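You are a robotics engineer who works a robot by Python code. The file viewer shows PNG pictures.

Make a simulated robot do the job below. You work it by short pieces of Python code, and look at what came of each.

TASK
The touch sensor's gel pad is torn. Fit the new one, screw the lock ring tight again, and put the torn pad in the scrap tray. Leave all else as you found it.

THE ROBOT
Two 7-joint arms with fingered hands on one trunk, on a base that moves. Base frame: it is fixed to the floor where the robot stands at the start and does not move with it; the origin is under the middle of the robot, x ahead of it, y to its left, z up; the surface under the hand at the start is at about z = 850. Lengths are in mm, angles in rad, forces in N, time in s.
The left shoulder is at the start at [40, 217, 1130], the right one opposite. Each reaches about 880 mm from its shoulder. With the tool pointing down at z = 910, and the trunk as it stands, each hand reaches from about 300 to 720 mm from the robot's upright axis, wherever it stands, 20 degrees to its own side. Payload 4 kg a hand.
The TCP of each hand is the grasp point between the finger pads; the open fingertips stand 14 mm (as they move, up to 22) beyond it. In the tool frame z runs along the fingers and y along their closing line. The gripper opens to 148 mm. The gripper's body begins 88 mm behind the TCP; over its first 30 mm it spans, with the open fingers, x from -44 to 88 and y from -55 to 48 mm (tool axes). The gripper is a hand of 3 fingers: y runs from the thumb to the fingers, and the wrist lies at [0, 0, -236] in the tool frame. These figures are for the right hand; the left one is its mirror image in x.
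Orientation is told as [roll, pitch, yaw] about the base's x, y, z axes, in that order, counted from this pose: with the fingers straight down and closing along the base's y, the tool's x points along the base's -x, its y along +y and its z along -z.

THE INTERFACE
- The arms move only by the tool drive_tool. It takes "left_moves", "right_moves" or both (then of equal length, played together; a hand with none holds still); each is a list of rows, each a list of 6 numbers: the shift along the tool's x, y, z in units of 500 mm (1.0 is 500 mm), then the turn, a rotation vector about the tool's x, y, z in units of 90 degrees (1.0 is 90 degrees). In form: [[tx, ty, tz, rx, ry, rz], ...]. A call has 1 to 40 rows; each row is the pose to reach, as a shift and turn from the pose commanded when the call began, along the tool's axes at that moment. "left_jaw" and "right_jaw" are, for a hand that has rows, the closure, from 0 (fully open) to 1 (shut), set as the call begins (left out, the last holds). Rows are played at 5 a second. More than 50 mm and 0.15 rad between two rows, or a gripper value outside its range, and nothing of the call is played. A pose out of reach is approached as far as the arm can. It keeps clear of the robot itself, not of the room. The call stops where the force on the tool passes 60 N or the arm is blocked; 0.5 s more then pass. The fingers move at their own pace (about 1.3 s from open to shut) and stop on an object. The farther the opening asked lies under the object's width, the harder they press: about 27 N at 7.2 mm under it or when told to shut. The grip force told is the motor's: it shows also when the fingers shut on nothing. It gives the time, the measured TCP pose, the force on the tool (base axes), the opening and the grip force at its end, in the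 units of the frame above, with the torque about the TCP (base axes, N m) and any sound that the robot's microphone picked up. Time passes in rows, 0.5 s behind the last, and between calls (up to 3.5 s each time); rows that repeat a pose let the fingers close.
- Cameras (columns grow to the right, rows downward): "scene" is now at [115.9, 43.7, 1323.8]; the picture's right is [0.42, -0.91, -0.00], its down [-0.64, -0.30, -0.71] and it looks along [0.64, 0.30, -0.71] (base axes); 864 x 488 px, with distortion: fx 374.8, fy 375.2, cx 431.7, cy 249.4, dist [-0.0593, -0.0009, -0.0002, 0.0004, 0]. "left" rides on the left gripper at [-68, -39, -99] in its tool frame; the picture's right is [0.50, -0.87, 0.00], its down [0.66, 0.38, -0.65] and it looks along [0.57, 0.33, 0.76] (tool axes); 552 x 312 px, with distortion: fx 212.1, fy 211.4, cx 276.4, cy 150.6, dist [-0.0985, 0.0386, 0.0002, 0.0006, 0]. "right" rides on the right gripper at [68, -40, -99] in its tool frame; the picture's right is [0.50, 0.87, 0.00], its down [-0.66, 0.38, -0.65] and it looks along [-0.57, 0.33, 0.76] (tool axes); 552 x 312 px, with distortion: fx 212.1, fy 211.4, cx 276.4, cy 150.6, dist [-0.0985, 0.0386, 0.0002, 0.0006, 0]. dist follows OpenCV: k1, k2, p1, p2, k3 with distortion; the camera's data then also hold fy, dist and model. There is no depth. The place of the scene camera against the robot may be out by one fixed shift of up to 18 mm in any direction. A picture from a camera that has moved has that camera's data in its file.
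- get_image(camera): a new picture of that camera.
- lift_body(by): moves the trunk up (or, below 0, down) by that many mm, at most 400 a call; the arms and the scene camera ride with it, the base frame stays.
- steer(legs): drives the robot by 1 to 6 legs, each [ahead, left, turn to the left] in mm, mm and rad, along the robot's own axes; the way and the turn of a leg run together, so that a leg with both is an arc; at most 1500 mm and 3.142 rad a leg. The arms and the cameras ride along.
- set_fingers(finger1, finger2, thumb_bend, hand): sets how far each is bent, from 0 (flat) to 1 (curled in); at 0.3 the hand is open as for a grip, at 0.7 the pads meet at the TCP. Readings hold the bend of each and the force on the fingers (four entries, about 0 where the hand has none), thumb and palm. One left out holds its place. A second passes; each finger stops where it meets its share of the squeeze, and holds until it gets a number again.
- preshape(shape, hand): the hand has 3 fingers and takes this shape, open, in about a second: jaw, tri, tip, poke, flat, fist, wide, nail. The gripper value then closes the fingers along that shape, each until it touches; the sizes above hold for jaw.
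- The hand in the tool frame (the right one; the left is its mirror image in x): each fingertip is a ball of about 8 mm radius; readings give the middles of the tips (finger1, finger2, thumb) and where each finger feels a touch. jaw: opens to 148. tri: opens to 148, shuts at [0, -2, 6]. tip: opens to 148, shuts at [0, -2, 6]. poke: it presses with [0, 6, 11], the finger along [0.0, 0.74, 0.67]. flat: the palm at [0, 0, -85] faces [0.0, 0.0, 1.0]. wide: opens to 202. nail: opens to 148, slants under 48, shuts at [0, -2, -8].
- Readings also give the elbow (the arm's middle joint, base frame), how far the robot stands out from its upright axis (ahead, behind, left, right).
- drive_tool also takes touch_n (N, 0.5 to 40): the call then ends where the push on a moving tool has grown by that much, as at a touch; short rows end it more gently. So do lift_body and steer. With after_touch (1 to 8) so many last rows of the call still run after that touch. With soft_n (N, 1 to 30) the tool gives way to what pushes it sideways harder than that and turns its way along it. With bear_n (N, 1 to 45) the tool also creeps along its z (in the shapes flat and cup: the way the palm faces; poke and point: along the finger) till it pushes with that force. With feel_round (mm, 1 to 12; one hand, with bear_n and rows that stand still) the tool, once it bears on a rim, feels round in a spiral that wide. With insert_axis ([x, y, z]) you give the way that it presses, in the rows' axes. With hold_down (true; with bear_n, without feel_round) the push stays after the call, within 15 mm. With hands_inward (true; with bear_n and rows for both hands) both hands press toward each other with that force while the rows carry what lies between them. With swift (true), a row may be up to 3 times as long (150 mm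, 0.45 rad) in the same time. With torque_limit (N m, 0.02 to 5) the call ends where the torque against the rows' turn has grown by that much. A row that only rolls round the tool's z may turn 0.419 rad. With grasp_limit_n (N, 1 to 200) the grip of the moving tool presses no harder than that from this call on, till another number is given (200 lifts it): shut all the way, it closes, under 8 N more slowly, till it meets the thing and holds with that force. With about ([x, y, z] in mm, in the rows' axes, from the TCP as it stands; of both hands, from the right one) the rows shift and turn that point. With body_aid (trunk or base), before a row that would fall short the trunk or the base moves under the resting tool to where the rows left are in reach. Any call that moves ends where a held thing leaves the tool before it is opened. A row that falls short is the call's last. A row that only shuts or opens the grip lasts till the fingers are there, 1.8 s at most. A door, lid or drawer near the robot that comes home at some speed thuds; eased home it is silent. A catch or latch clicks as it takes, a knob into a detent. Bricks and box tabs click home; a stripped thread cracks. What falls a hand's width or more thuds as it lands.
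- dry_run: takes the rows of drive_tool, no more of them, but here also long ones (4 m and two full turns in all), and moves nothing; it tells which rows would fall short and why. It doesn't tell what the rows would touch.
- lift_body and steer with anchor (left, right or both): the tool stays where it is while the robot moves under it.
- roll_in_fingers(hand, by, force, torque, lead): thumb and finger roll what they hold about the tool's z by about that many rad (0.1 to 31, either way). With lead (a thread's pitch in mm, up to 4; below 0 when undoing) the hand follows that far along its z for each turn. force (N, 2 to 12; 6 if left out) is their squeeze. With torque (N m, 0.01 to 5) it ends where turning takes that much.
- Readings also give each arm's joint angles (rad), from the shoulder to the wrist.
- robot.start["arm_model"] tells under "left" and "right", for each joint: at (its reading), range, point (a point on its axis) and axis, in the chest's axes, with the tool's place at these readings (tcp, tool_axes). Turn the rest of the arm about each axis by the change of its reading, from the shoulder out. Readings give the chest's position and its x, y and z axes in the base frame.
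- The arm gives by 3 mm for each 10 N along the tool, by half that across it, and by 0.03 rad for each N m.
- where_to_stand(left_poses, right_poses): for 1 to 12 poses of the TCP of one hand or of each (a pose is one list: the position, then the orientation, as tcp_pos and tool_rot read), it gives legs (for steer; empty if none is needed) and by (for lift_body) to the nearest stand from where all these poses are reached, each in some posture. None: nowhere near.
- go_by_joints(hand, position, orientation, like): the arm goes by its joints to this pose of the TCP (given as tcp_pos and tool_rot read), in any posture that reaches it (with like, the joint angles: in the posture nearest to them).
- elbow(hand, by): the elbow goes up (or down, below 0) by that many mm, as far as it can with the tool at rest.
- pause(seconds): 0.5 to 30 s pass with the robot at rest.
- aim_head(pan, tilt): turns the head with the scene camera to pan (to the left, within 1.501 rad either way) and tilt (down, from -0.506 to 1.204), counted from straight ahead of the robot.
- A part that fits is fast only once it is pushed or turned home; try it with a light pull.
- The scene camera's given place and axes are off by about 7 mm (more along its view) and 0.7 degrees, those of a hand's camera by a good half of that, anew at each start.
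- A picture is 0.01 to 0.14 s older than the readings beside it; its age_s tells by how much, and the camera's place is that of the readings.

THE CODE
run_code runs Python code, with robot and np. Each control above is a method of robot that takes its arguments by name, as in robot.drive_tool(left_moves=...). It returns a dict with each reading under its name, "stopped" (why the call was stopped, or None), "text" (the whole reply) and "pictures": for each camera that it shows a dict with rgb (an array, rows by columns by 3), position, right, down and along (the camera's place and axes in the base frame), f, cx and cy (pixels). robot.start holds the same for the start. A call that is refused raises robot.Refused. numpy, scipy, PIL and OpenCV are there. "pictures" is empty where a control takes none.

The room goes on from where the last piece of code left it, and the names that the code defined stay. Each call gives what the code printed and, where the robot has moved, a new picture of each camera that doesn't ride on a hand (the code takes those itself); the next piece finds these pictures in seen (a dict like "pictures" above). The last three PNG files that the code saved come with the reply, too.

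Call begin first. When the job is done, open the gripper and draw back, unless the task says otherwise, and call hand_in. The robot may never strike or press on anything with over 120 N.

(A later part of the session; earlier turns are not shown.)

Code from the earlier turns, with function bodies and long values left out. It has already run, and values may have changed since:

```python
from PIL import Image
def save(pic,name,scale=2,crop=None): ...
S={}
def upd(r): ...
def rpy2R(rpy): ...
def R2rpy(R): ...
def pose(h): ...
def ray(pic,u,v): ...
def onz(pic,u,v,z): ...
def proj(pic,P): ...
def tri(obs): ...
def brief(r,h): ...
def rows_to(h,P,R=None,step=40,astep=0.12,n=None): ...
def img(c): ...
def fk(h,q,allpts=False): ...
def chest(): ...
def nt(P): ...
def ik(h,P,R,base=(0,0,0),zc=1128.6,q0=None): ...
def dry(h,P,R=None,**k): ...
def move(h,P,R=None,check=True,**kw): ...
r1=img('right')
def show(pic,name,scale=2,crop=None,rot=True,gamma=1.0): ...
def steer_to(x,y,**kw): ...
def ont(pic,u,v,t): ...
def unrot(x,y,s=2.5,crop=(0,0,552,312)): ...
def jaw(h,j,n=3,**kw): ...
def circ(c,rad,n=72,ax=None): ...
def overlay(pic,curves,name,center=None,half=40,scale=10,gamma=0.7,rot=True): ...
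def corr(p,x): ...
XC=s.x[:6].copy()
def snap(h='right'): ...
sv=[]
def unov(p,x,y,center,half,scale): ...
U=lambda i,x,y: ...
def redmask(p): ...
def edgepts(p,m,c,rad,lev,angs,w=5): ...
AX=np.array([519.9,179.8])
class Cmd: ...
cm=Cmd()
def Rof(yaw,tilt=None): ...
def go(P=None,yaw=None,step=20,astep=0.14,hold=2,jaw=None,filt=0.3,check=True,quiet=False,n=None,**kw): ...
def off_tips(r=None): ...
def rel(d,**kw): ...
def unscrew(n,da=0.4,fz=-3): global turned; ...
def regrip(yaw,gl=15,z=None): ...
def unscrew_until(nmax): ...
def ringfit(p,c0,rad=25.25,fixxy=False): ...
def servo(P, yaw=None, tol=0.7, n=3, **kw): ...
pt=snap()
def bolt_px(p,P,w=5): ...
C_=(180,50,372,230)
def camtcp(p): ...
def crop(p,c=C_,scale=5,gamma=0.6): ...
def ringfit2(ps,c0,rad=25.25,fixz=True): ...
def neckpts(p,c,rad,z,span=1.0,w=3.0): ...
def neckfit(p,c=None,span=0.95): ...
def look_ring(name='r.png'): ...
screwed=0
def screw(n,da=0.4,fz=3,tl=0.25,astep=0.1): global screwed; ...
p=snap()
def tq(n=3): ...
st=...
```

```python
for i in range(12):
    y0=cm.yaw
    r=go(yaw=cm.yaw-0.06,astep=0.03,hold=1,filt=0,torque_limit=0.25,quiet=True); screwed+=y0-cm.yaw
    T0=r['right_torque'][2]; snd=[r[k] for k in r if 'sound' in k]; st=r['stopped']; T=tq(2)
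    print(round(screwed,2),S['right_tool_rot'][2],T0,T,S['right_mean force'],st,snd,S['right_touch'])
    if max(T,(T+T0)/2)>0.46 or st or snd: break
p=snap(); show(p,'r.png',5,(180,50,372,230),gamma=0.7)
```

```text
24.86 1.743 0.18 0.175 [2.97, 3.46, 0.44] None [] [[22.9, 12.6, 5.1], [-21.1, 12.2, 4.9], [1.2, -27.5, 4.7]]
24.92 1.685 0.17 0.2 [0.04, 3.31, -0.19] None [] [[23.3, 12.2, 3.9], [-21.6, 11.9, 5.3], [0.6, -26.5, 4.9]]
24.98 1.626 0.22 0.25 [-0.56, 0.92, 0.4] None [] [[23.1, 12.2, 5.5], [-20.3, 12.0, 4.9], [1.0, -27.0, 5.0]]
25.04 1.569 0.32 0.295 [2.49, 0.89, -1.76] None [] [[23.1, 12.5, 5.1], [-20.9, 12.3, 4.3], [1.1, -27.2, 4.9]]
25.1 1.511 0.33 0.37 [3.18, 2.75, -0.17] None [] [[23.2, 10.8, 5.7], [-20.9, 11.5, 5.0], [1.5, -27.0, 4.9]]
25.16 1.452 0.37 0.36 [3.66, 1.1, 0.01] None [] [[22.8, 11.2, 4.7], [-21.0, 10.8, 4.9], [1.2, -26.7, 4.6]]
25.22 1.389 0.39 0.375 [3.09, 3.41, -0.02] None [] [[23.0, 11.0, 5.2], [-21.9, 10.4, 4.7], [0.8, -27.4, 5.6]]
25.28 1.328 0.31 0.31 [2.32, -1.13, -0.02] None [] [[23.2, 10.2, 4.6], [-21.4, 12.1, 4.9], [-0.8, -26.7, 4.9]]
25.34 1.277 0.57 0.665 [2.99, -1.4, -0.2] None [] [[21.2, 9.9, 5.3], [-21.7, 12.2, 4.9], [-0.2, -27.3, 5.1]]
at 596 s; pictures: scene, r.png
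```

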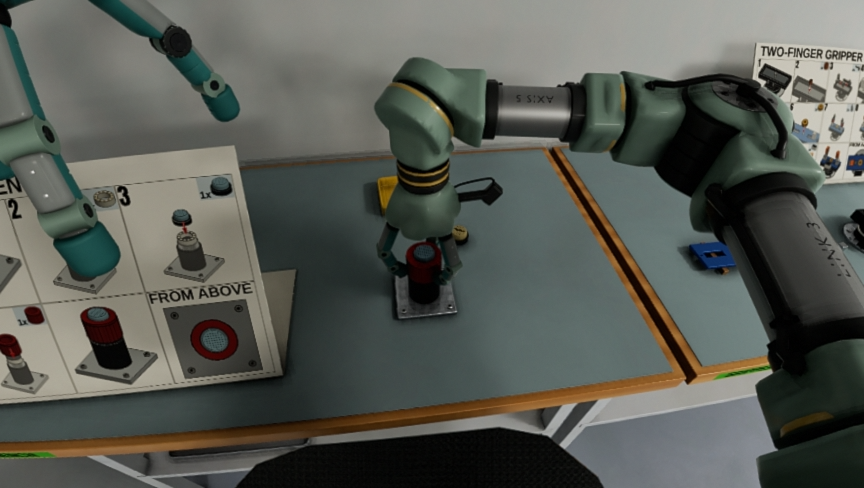

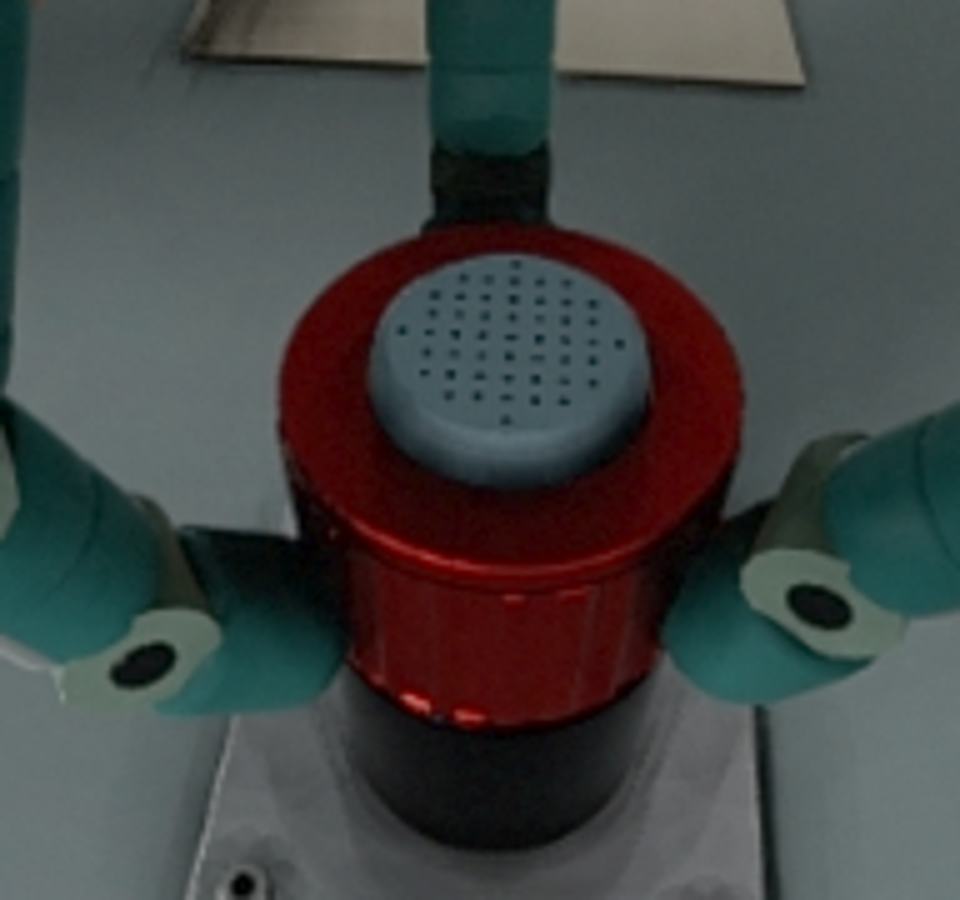

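```python
print([l_ for l_ in S['text'].split('\n') if 'sound' in l_ or 'crack' in l_ or 'mic' in l_], [k for k in S if not k.startswith(('left','right'))])
r=jaw('right',0.52,n=5); brief(r,'right')
r=rel([0,0,45],step=8,hold=0)
sv5=[]
for yaw in (3.6,2.0,0.4):
    r=go([526,186,975],yaw,hold=3); sv5.append(snap())
print('before',ringfit2(sv[:3],[*AX,939.5],fixz=False),'after',ringfit2(sv5,[*AX,939.5],fixz=False))
ims=[overlay(p,[],None,half=55,scale=5,center=[*AX,918]) for p in sv[:3]]
ims2=[overlay(p,[],None,half=55,scale=5,center=[*AX,918]) for p in sv5]
Image.fromarray(np.vstack([np.hstack(ims),np.hstack(ims2)])).save('r.png')
```

```text
[] ['stopped', 'text', 'time', 'trunk travel left (down, up)', 'robot x, y, heading', 'stands out', 'chest position', 'chest axes', 'head pan, tilt', 'arm_model', 'stopped in row 8 (right hand)', 'stopped in row 13 (right hand)', 'stopped in row 16 (right hand)', 'stopped in row 12 (right hand)', 'stopped in row 11 (right hand)']
0.52 open 71.1 grip 0.1 [[38.0, 20.9, 6.8], [-37.9, 22.3, 5.4], [0.2, -43.7, 6.7]] [0.51, 0.51, 0.51] [0.0, 0.0, 0.0, 0.1, 0.0, 0.0] None
t 598.2 stop: None | right [516.8, 179.6, 926.0] [-0.006, -0.003, 1.256] F [-0.5, 0.2, 0.3] T [0.02, -0.01, -0.01] open 71.1 grip 0.1
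t 599.8 stop: None | right [519.0, 180.1, 971.0] [-0.006, -0.003, 1.256] F [0.3, 0.4, 0.4] T [0.01, -0.01, -0.03] open 71.1 grip 0.0
t 603.8 stop: None | right [526.4, 186.4, 972.8] [0.0, 0.002, -2.685] F [0.0, -0.7, -0.1] T [-0.01, 0.03, 0.01] open 71.1 grip 0.0
t 607.4 stop: None | right [526.3, 185.9, 974.1] [0.0, -0.001, 1.999] F [0.4, -0.5, 1.4] T [0.02, 0.0, 0.0] open 71.1 grip 0.0
t 611.0 stop: None | right [525.1, 185.4, 976.2] [-0.001, -0.004, 0.402] F [0.1, -0.3, -0.2] T [-0.03, -0.02, 0.03] open 71.1 grip 0.0
before (array([519.74, 179.73, 939.52]), np.float64(0.36)) after (array([519.06, 179.88, 939.13]), np.float64(0.35))
at 612 s; pictures: scene, r.png
```

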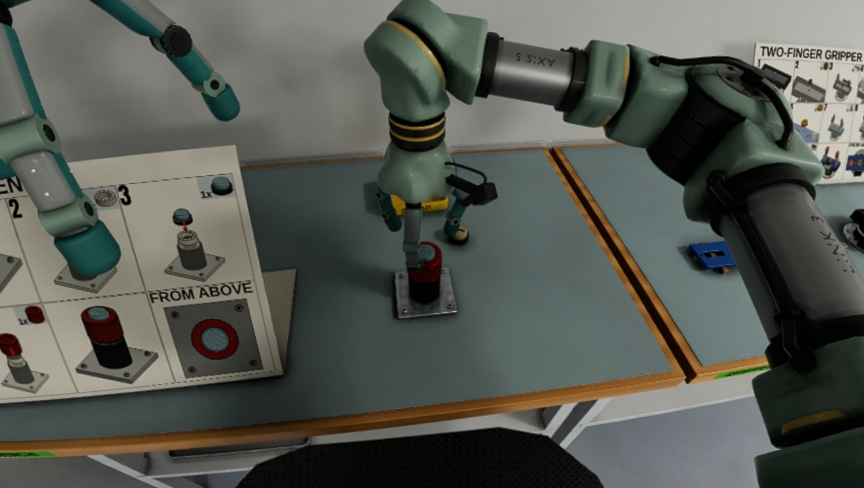

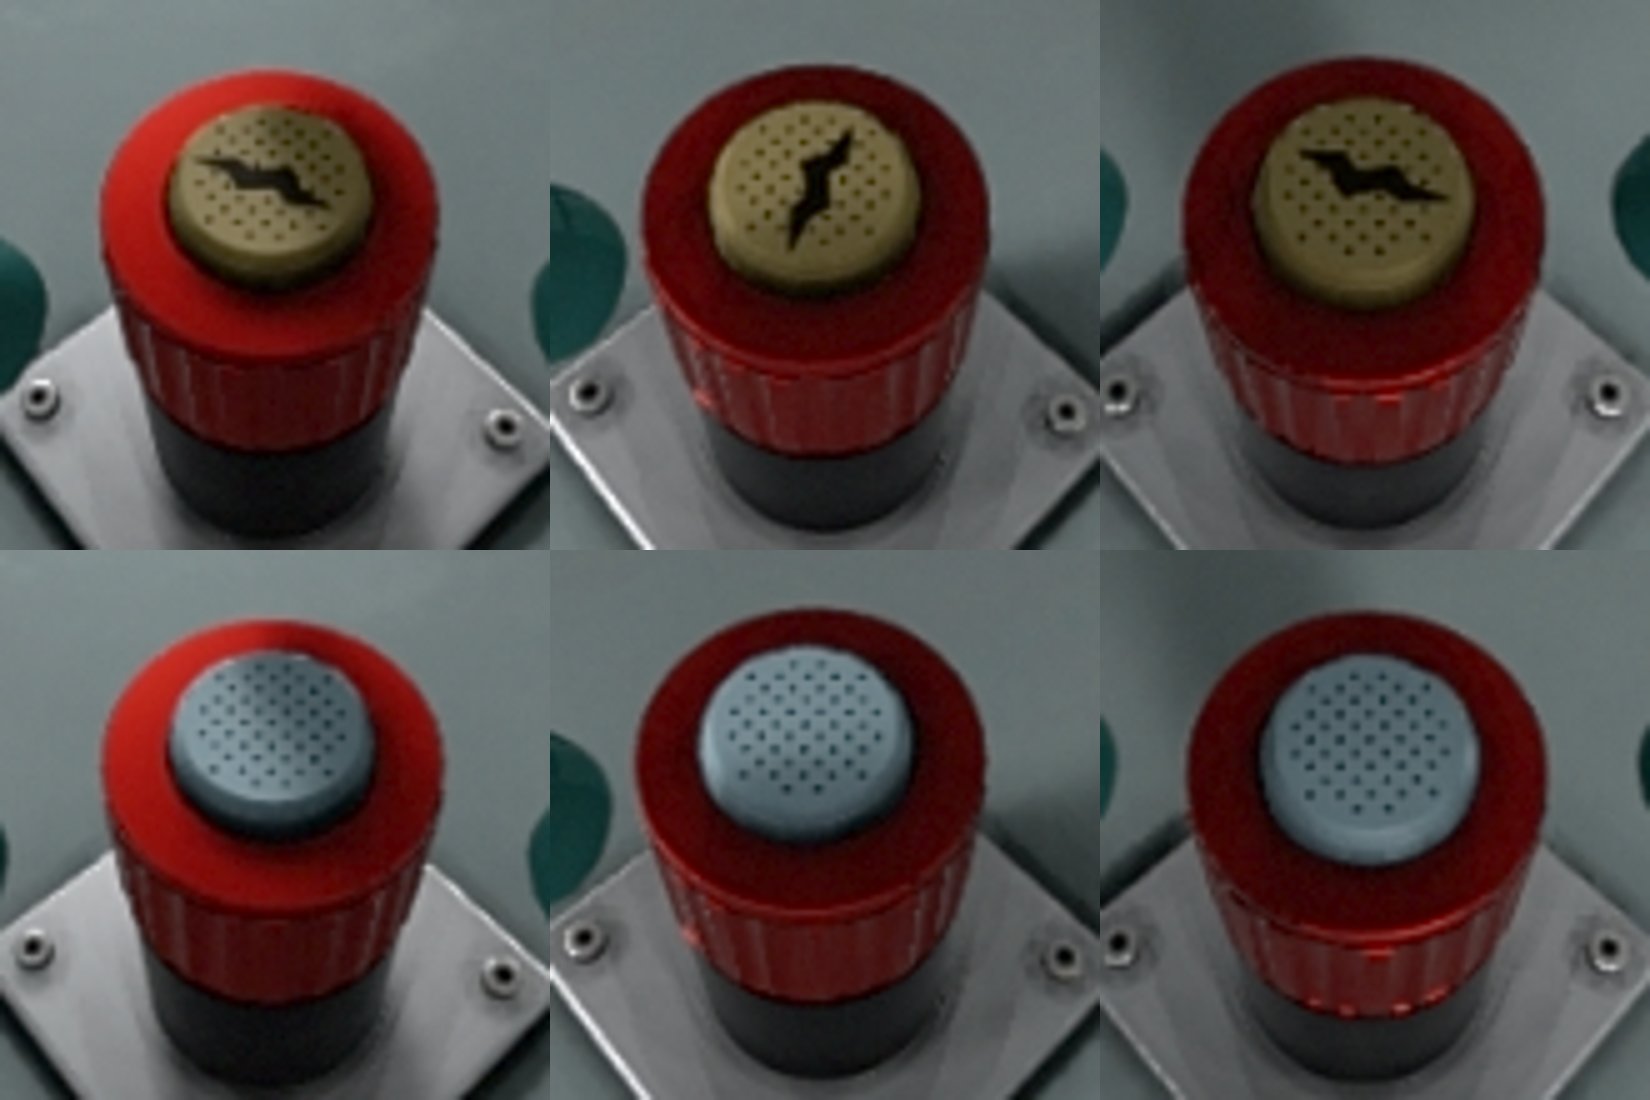

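```python
r=go([640,120,975],0.4,hold=0,jaw=0.55)
r=go([644.5,120,905],0.2,hold=3)
pt2=snap(); show(pt2,'r.png',2.5,gamma=0.7)
print(onz(pt,*unrot(489,421,5,C_),869.4))
overlay(pt2,[circ([*onz(pt,*unrot(489,421,5,C_),869.4)],13)],'a.png',half=40,scale=8);
```

```text
t 613.4 stop: None | right [640.6, 118.0, 975.5] [0.007, -0.004, 0.396] F [-0.4, 0.1, -0.4] T [0.0, 0.01, 0.0] open 67.0 grip 0.1
t 614.9 stop: None | right [644.7, 121.3, 904.2] [0.003, 0.0, 0.199] F [-0.1, -0.6, 0.0] T [0.04, -0.02, 0.02] open 67.0 grip 0.0
[642.41789399 120.682291   869.4       ]
at 615 s; pictures: scene, r.png, a.png
```

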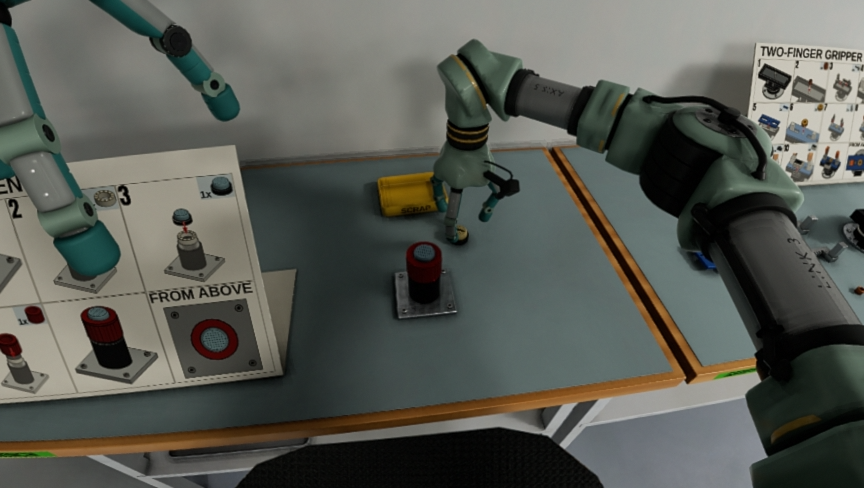

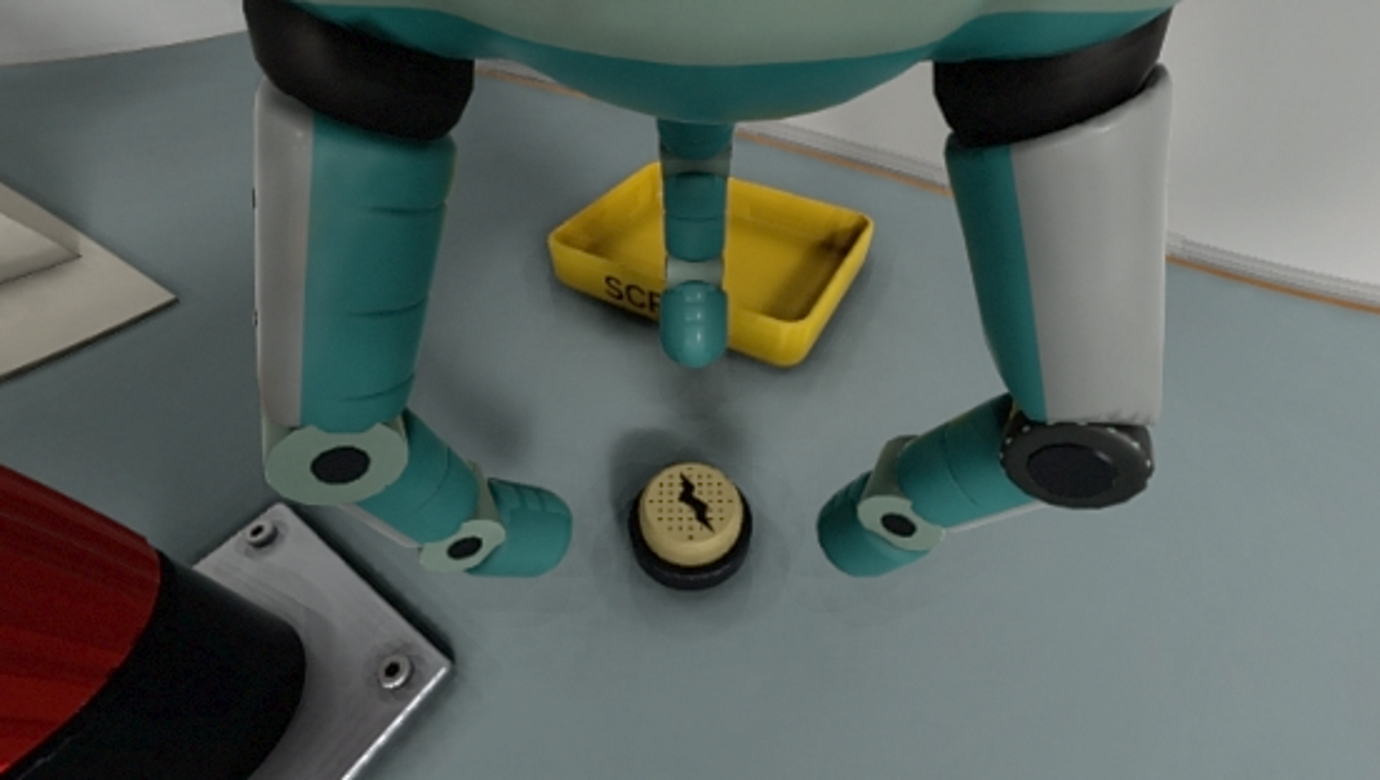

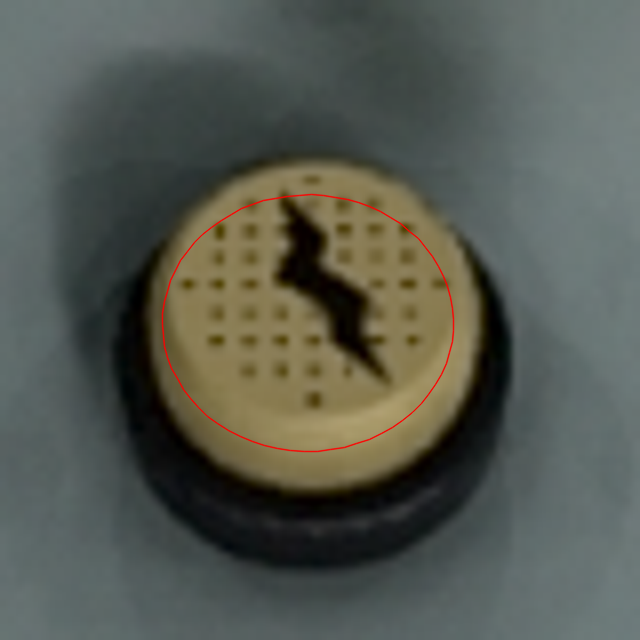

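```python
pc=onz(pt2,*unrot(690,501),869.4); print(pc)
r1c=corr(r1,XC)
print(tri([(pt2,*unrot(548,238)),(r1c,*unrot(791,284))]),tri([(pt2,*unrot(803,322)),(r1c,*unrot(968,352))]))
cor=np.array([onz(pt2,*unrot(*xy),873) for xy in [(548,238),(660,161),(874,220),(803,322)]]); print(cor.round(),cor.mean(0))
TRAY=cor.mean(0)[:2]
gx=(pc[:2]+[642.4,120.7])/2; assert np.linalg.norm(gx-[644,121])<4
r=go([*gx,880],0.2,hold=2)
r=go([*gx,858],0.2,step=1.5,hold=0,touch_n=2)
r=jaw('right',0.68,n=4)
r=jaw('right',1.0,n=10,grasp_limit_n=6); print(off_tips(),r.get('right_touch'))
assert 31<r['right_opening']<40
r=rel([0,0,20],step=5,hold=1)
r=rel([0,0,45],step=15,hold=2); print(r['right_finger forces'])
p=snap(); show(p,'r.png',2.5,gamma=0.7)
for hd in (0.4,0.6): print(ik('right',[*TRAY,870],rpy2R([0,0,0.2]),(34,163,hd)))
```

```text
[645.21630994 122.6733327  869.4       ]
(array([705.69397264, 265.7006495 , 867.1594552 ]), [2.624096397007905, 2.6240963970078233]) (array([730.61931848, 140.30509837, 870.52967865]), [1.7916208395505824, 1.7916208395508149])
[[704. 261. 873.]
 [796. 277. 873.]
 [818. 156. 873.]
 [730. 140. 873.]] [762.09799475 208.75037443 873.        ]
t 616.3 stop: None | right [644.6, 121.6, 879.0] [0.003, 0.0, 0.201] F [0.3, -0.2, -0.4] T [-0.05, 0.0, -0.04] open 67.0 grip 0.0
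t 619.3 stop: stopped in row 12 (right hand): the force on the tool changed by as much as was asked; the commanded pose now lies on the row's line, as far along as the tool got | right [644.6, 123.0, 864.8] [0.005, 0.002, 0.201] F [0.5, -0.3, 1.9] T [0.02, 0.07, 0.02] open 67.1 grip 0.0
0.68 open 47.9 grip 0.1 [[28.9, 17.0, 6.3], [-28.8, 17.2, 5.9], [0.2, -33.3, 7.0]] [0.56, 0.56, 0.57] [1.3, 0.6, 0.0, 0.0, 0.2, 0.1] stopped in row 2 (right hand): the held thing left the tool; the commanded pose is now the measured one
1.0 open 34.2 grip 6.0 [[20.9, 11.8, 5.7], [-21.9, 12.7, 5.7], [-0.1, -24.1, 6.3]] [0.61, 0.61, 0.61] [5.3, 7.1, 0.0, 0.1, 5.2, 0.1] None
[0.6702815  0.51580403] [[16.2, 9.1, 5.8], [-17.7, 9.9, 8.4], [-0.4, -18.7, 5.4]]
t 624.9 stop: None | right [645.4, 120.8, 882.9] [0.003, 0.0, 0.201] F [-0.2, 0.2, 0.6] T [0.03, 0.05, -0.05] open 34.1 grip 5.5
t 626.0 stop: None | right [642.8, 121.6, 928.9] [0.003, 0.0, 0.201] F [-0.1, 0.1, -0.2] T [0.01, 0.02, 0.0] open 34.1 grip 6.2
[4.7, 5.3, 0.1, 0.0, 5.6, 0.1]
(array([ 1.53,  0.13, -1.59,  0.21, -2.14,  1.86,  1.26]), np.float64(0.2), array([ 502.,  108., 1116.]))
(array([ 1.53,  0.66, -1.59,  0.91, -2.16,  1.85,  1.64]), np.float64(0.0), array([ 557.,   19., 1118.]))
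at 627 s; pictures: scene, r.png
```

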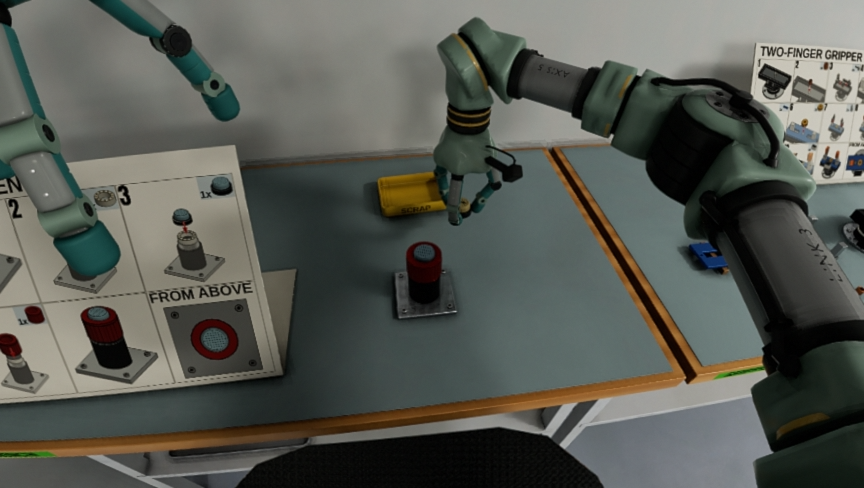

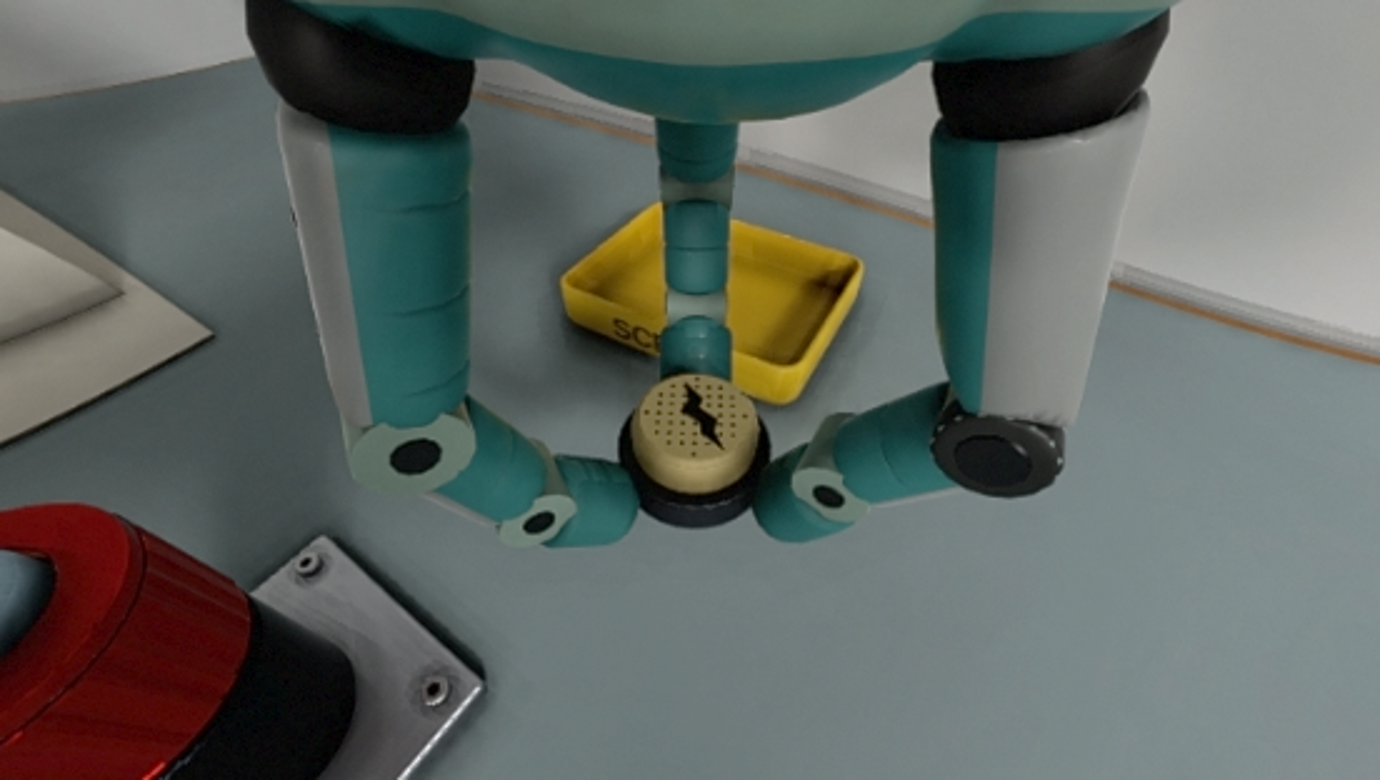

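```python
r=go([645,120,975],0.7,hold=2)
r=upd(robot.steer(legs=[[0,0,0.52]],anchor='right')); brief(r,'right'); print(r['robot x, y, heading'],r['right_joint angles'],r['left_tcp_pos'])
r=upd(robot.aim_head(pan=-0.55,tilt=0.72))
cm.P=np.array(r['right_tcp_pos']); cm.yaw=r['right_tool_rot'][2]; print(r['right_tool_rot'])
a_=np.array([np.cos(0.18),np.sin(0.18)]); T_=TRAY+7*a_
r=go([*T_,950],0.7,hold=1)
r=go([*T_,905],0.7,step=10,hold=3)
p=snap(); show(p,'r.png',2.5,gamma=0.7); ptr=p
```

```text
t 627.9 stop: None | right [646.3, 119.0, 974.4] [0.004, 0.003, 0.701] F [-0.3, 0.3, 0.9] T [-0.01, -0.02, 0.0] open 34.1 grip 6.3
t 632.8 stop: None | right [648.9, 127.2, 973.9] [0.007, 0.0, 0.712] F [0.5, 1.1, 0.3] T [-0.02, -0.01, 0.01] open 33.9 grip 6.2
[37.8, 165.2, 0.642] [1.836, 1.119, -1.679, 1.73, -2.129, 2.066, 1.414] [199.2, 492.6, 1217.7]
[0.007, 0.0, 0.712]
t 636.9 stop: None | right [764.6, 213.3, 949.7] [0.005, -0.003, 0.705] F [-0.3, -0.4, -0.7] T [0.02, -0.02, 0.0] open 33.8 grip 6.6
t 638.7 stop: None | right [767.7, 211.6, 906.2] [0.005, 0.0, 0.698] F [-0.4, 0.3, -0.2] T [-0.02, 0.0, 0.0] open 34.9 grip 6.2
at 639 s; pictures: scene, r.png
```

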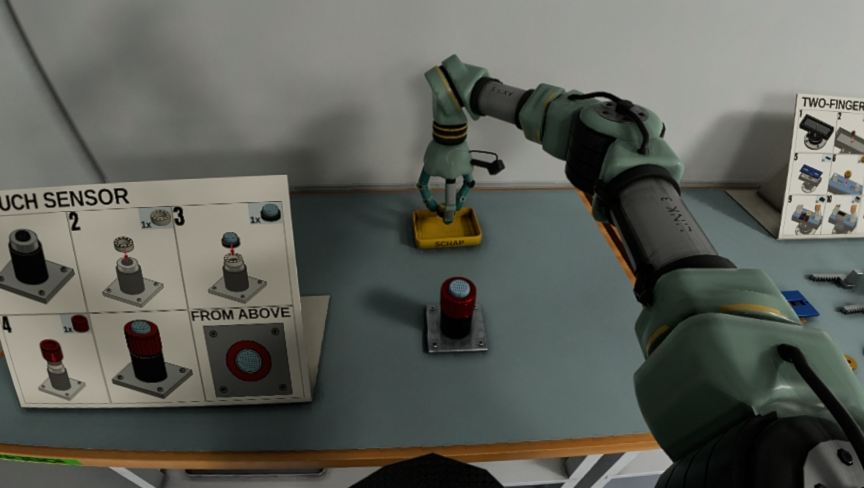

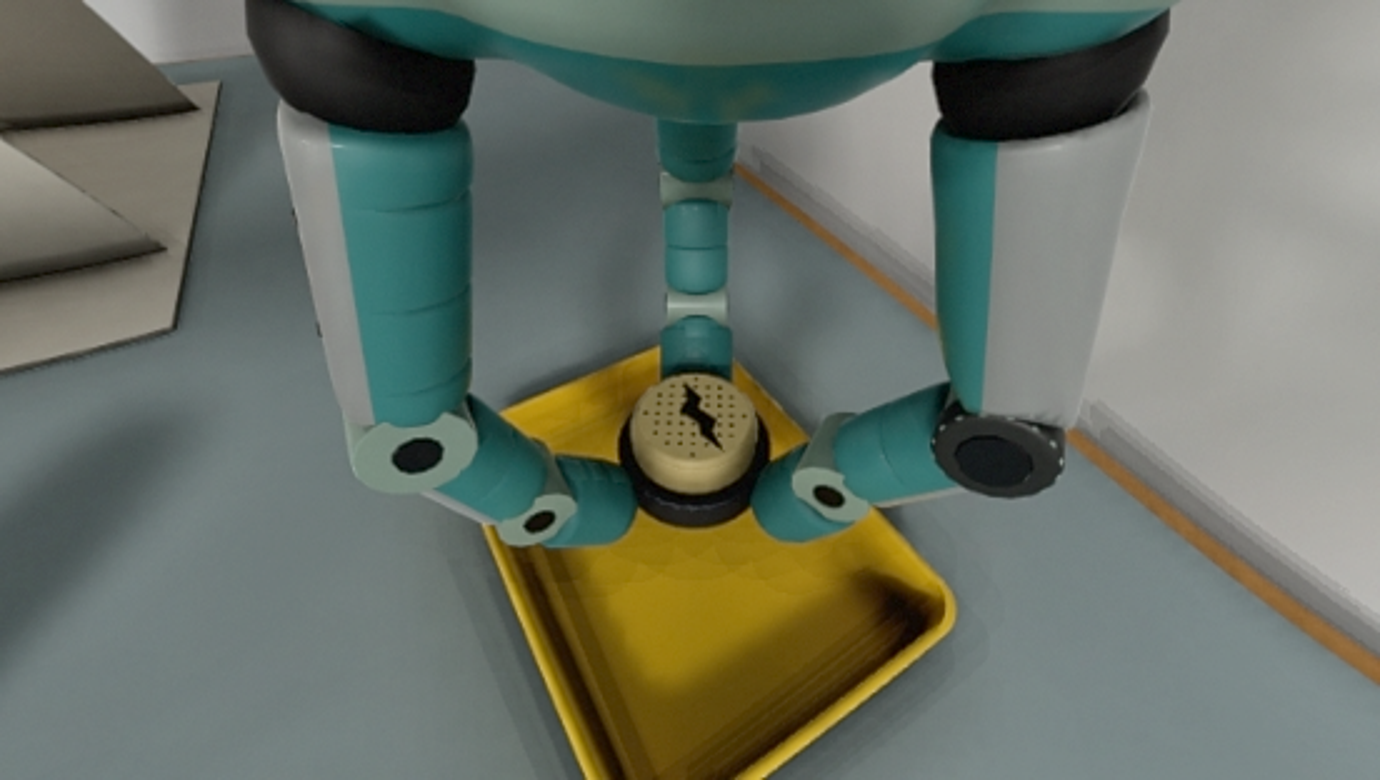

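```python
b_=np.array([-a_[1],a_[0]]); t0=camtcp(ptr)[:2]
for xy in [(484,530),(585,775),(955,600),(875,505),(740,780),(505,410),(655,349)]:
    q=onz(ptr,*unrot(*xy),872)[:2]-t0; print(xy,round(q@a_,1),round(q@b_,1))
r=rel([0,0,-22],step=3,hold=1,touch_n=1.5)
if not r['stopped']: r=rel([0,0,-22],step=1.2,hold=0,touch_n=1.5)
p=snap(); show(p,'r.png',2.5,gamma=0.7); print(S['right_mean force'],S['right_finger forces'],S.get('right_touch'))
```

```text
(484, 530) -56.1 21.6
(585, 775) -55.0 -46.4
(955, 600) 42.5 -60.2
(875, 505) 44.0 -28.0
(740, 780) -27.0 -63.8
(505, 410) -37.0 61.7
(655, 349) 20.1 62.2
t 641.3 stop: None | right [768.4, 211.3, 884.5] [0.007, 0.002, 0.697] F [0.8, -0.4, -1.0] T [0.02, 0.02, -0.02] open 33.8 grip 5.9
t 644.9 stop: stopped in row 15 (right hand): the force on the tool changed by as much as was asked; the commanded pose now lies on the row's line, as far along as the tool got | right [769.0, 210.7, 868.8] [0.007, 0.001, 0.698] F [0.1, 0.5, 0.4] T [-0.02, 0.03, 0.01] open 34.4 grip 6.3
[0.37, 0.13, 0.72] [5.7, 5.7, 0.1, 0.0, 6.0, 0.0] [[17.4, 9.2, 7.5], [-17.4, 9.1, 5.6], [-1.5, -18.4, 6.1]]
at 645 s; pictures: scene, r.png
```

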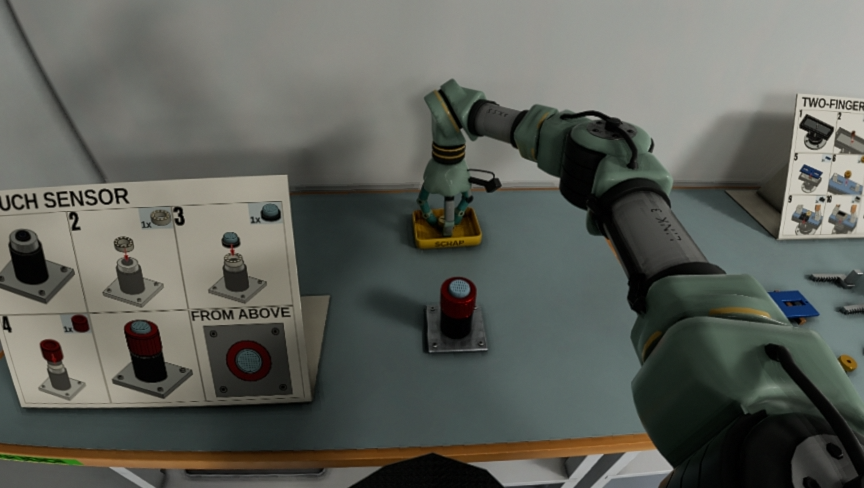

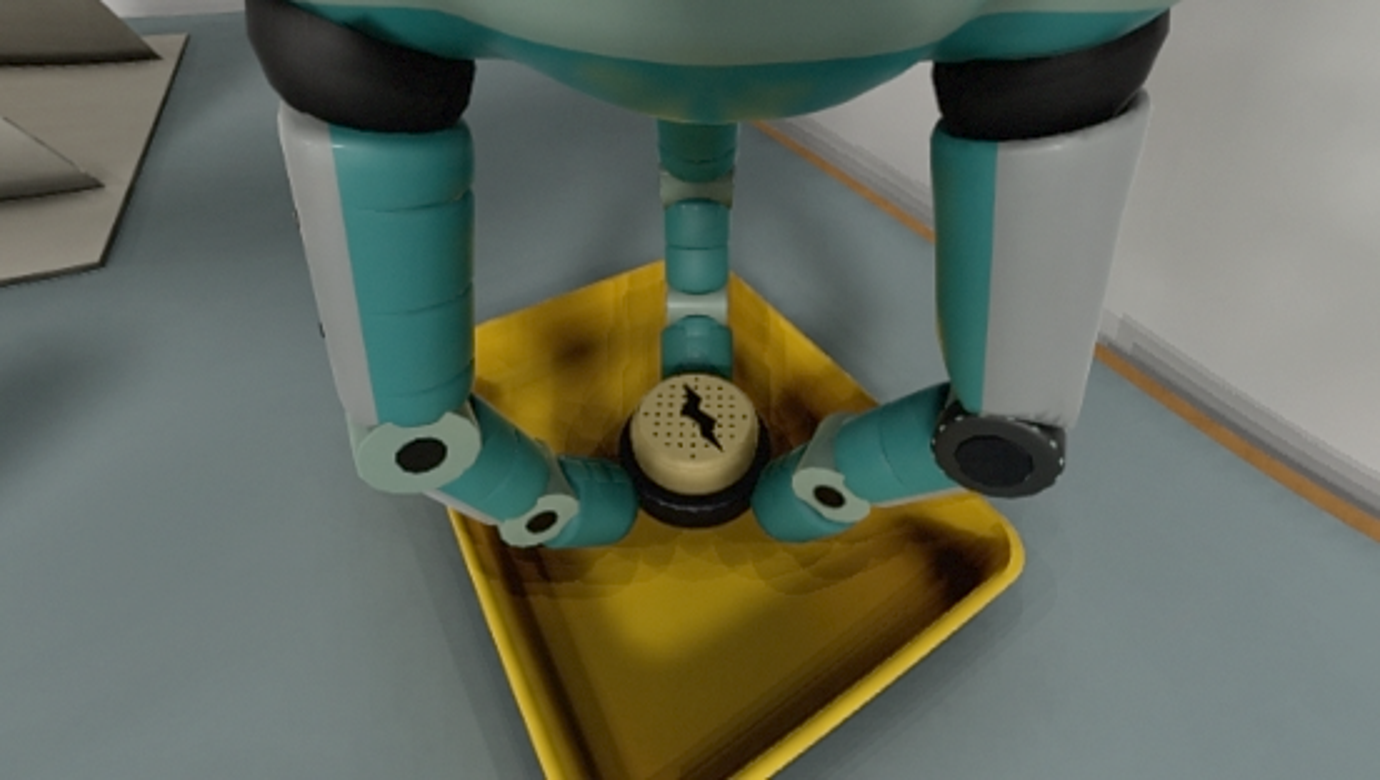

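```python
r=jaw('right',0.70,n=5)
r=rel([0,0,40],step=5,hold=2)
p=snap(); show(p,'a.png',2.5,gamma=0.7)
r=rel([0,0,70],step=20,hold=0)
r=go([640,20,1030],0.5,hold=2)
r=jaw('right',0.0,n=6)
r=upd(robot.steer(legs=[[0,0,-0.5]],anchor='right')); brief(r,'right'); print(r['robot x, y, heading'],r['right_joint angles'],r['left_tcp_pos'])
r=move('right',[470,-60,1060],rpy2R([0,0,0.3]),hold=2)
r=upd(robot.aim_head(pan=0.0,tilt=0.78))
p=snap(); show(p,'r.png',2.5,gamma=0.7)
s9=img('scene'); save(s9,'b.png',4,(340,140,580,350))
```

```text
0.7 open 42.6 grip 0.0 [[26.5, 15.3, 5.6], [-25.8, 13.8, 5.8], [0.0, -28.5, 6.4]] [0.58, 0.58, 0.58] [1.4, 0.1, 0.1, 0.0, 0.0, 0.0] None
t 649.3 stop: None | right [769.0, 212.5, 908.7] [0.005, -0.001, 0.698] F [-0.1, 0.2, 0.7] T [0.0, 0.0, -0.01] open 44.4 grip 0.1
t 651.1 stop: None | right [769.9, 210.4, 980.7] [0.005, -0.001, 0.696] F [-0.2, -1.6, -0.2] T [-0.02, 0.03, 0.03] open 44.4 grip 0.0
t 654.4 stop: None | right [640.6, 18.8, 1031.4] [0.008, -0.001, 0.502] F [-0.1, -0.2, 0.3] T [0.0, 0.02, 0.02] open 44.4 grip 0.1
0.0 open 147.2 grip 0.0 [[71.5, 40.7, 6.3], [-71.4, 40.8, 5.6], [-0.2, -82.7, 6.4]] [0.3, 0.3, 0.3] [0.0, 0.0, 0.0, 0.1, 0.0, 0.0] None
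t 661.2 stop: None | right [640.4, 18.2, 1030.6] [0.004, 0.004, 0.499] F [-0.4, -0.8, 0.5] T [0.02, 0.0, 0.02] open 147.2 grip 0.0
[38.5, 164.9, 0.141] [1.866, 0.578, -1.648, 1.293, -2.086, 2.129, 1.203] [337.0, 374.1, 1217.0]
t 663.2 stop: None | right [469.4, -61.5, 1060.1] [0.0, 0.0, 0.298] F [0.1, 0.0, -0.3] T [0.03, -0.01, 0.0] open 147.2 grip 0.0
at 665 s; pictures: scene, a.png, r.png, b.png
```

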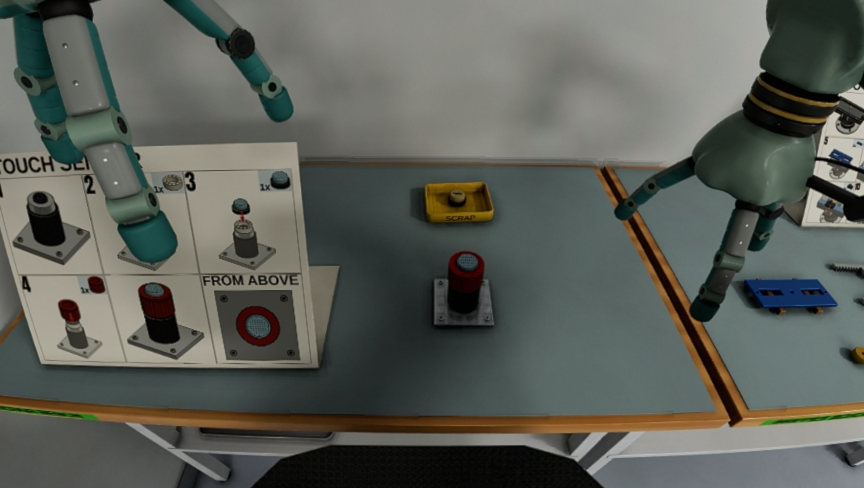

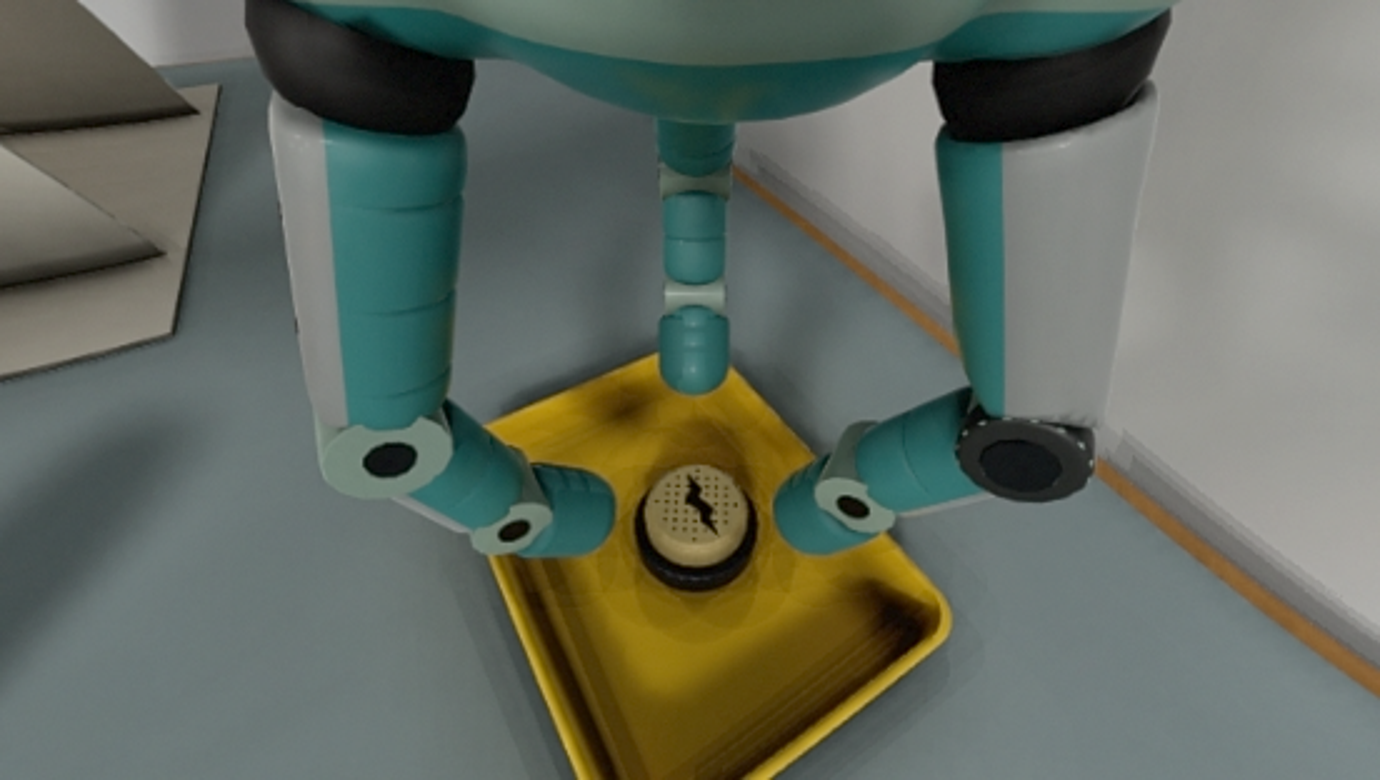

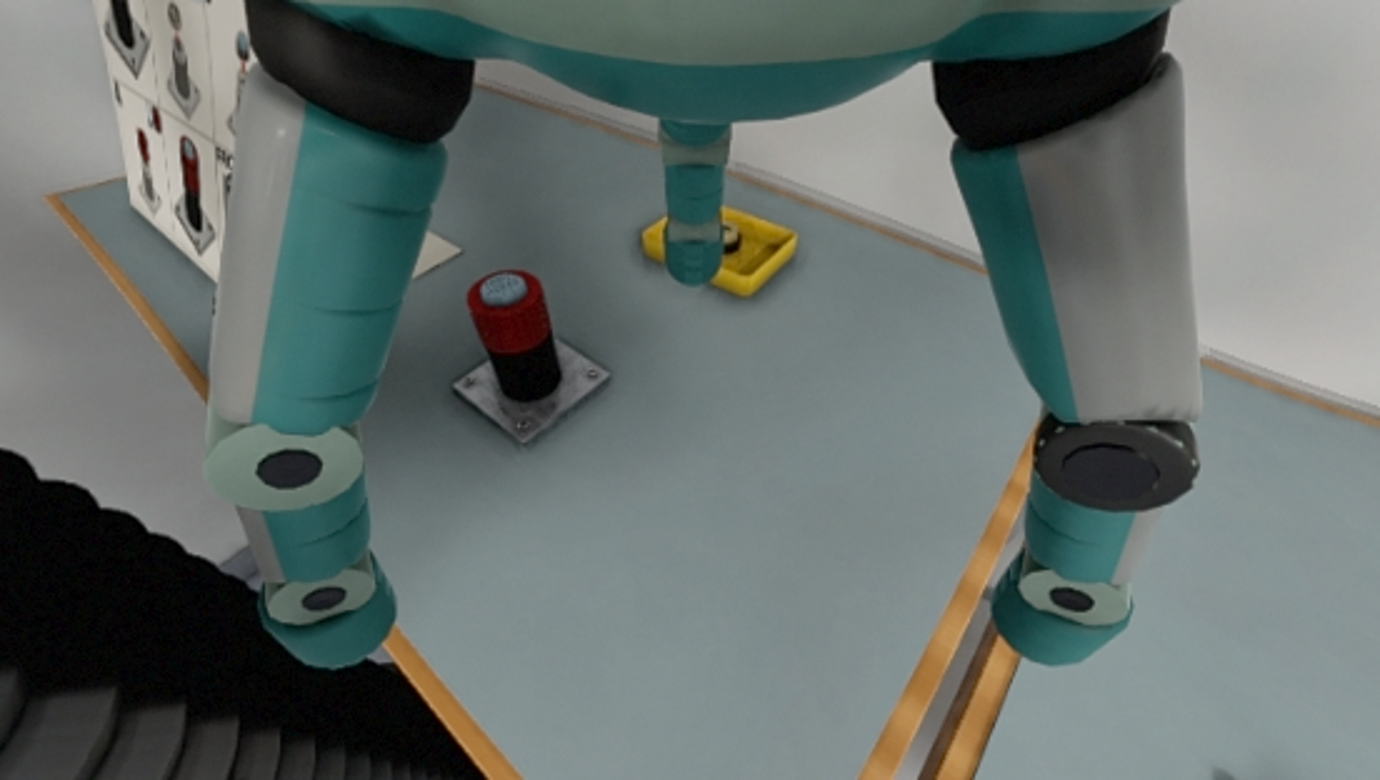

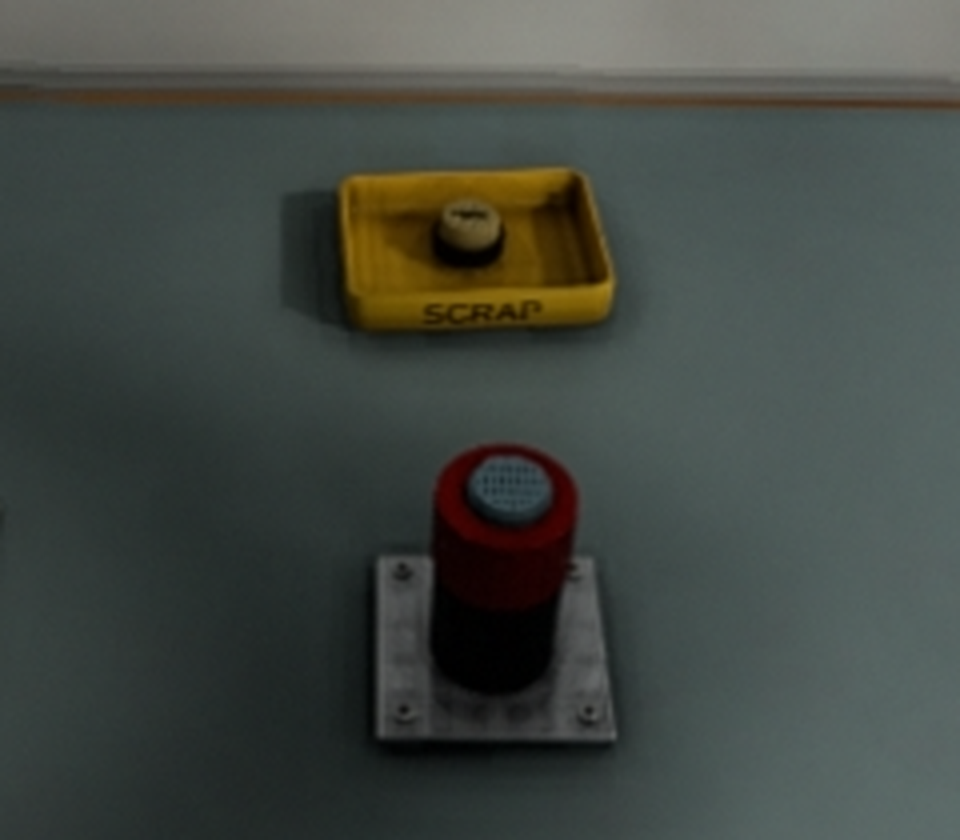

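Request:
hand_in()

```text
Handed in.
```

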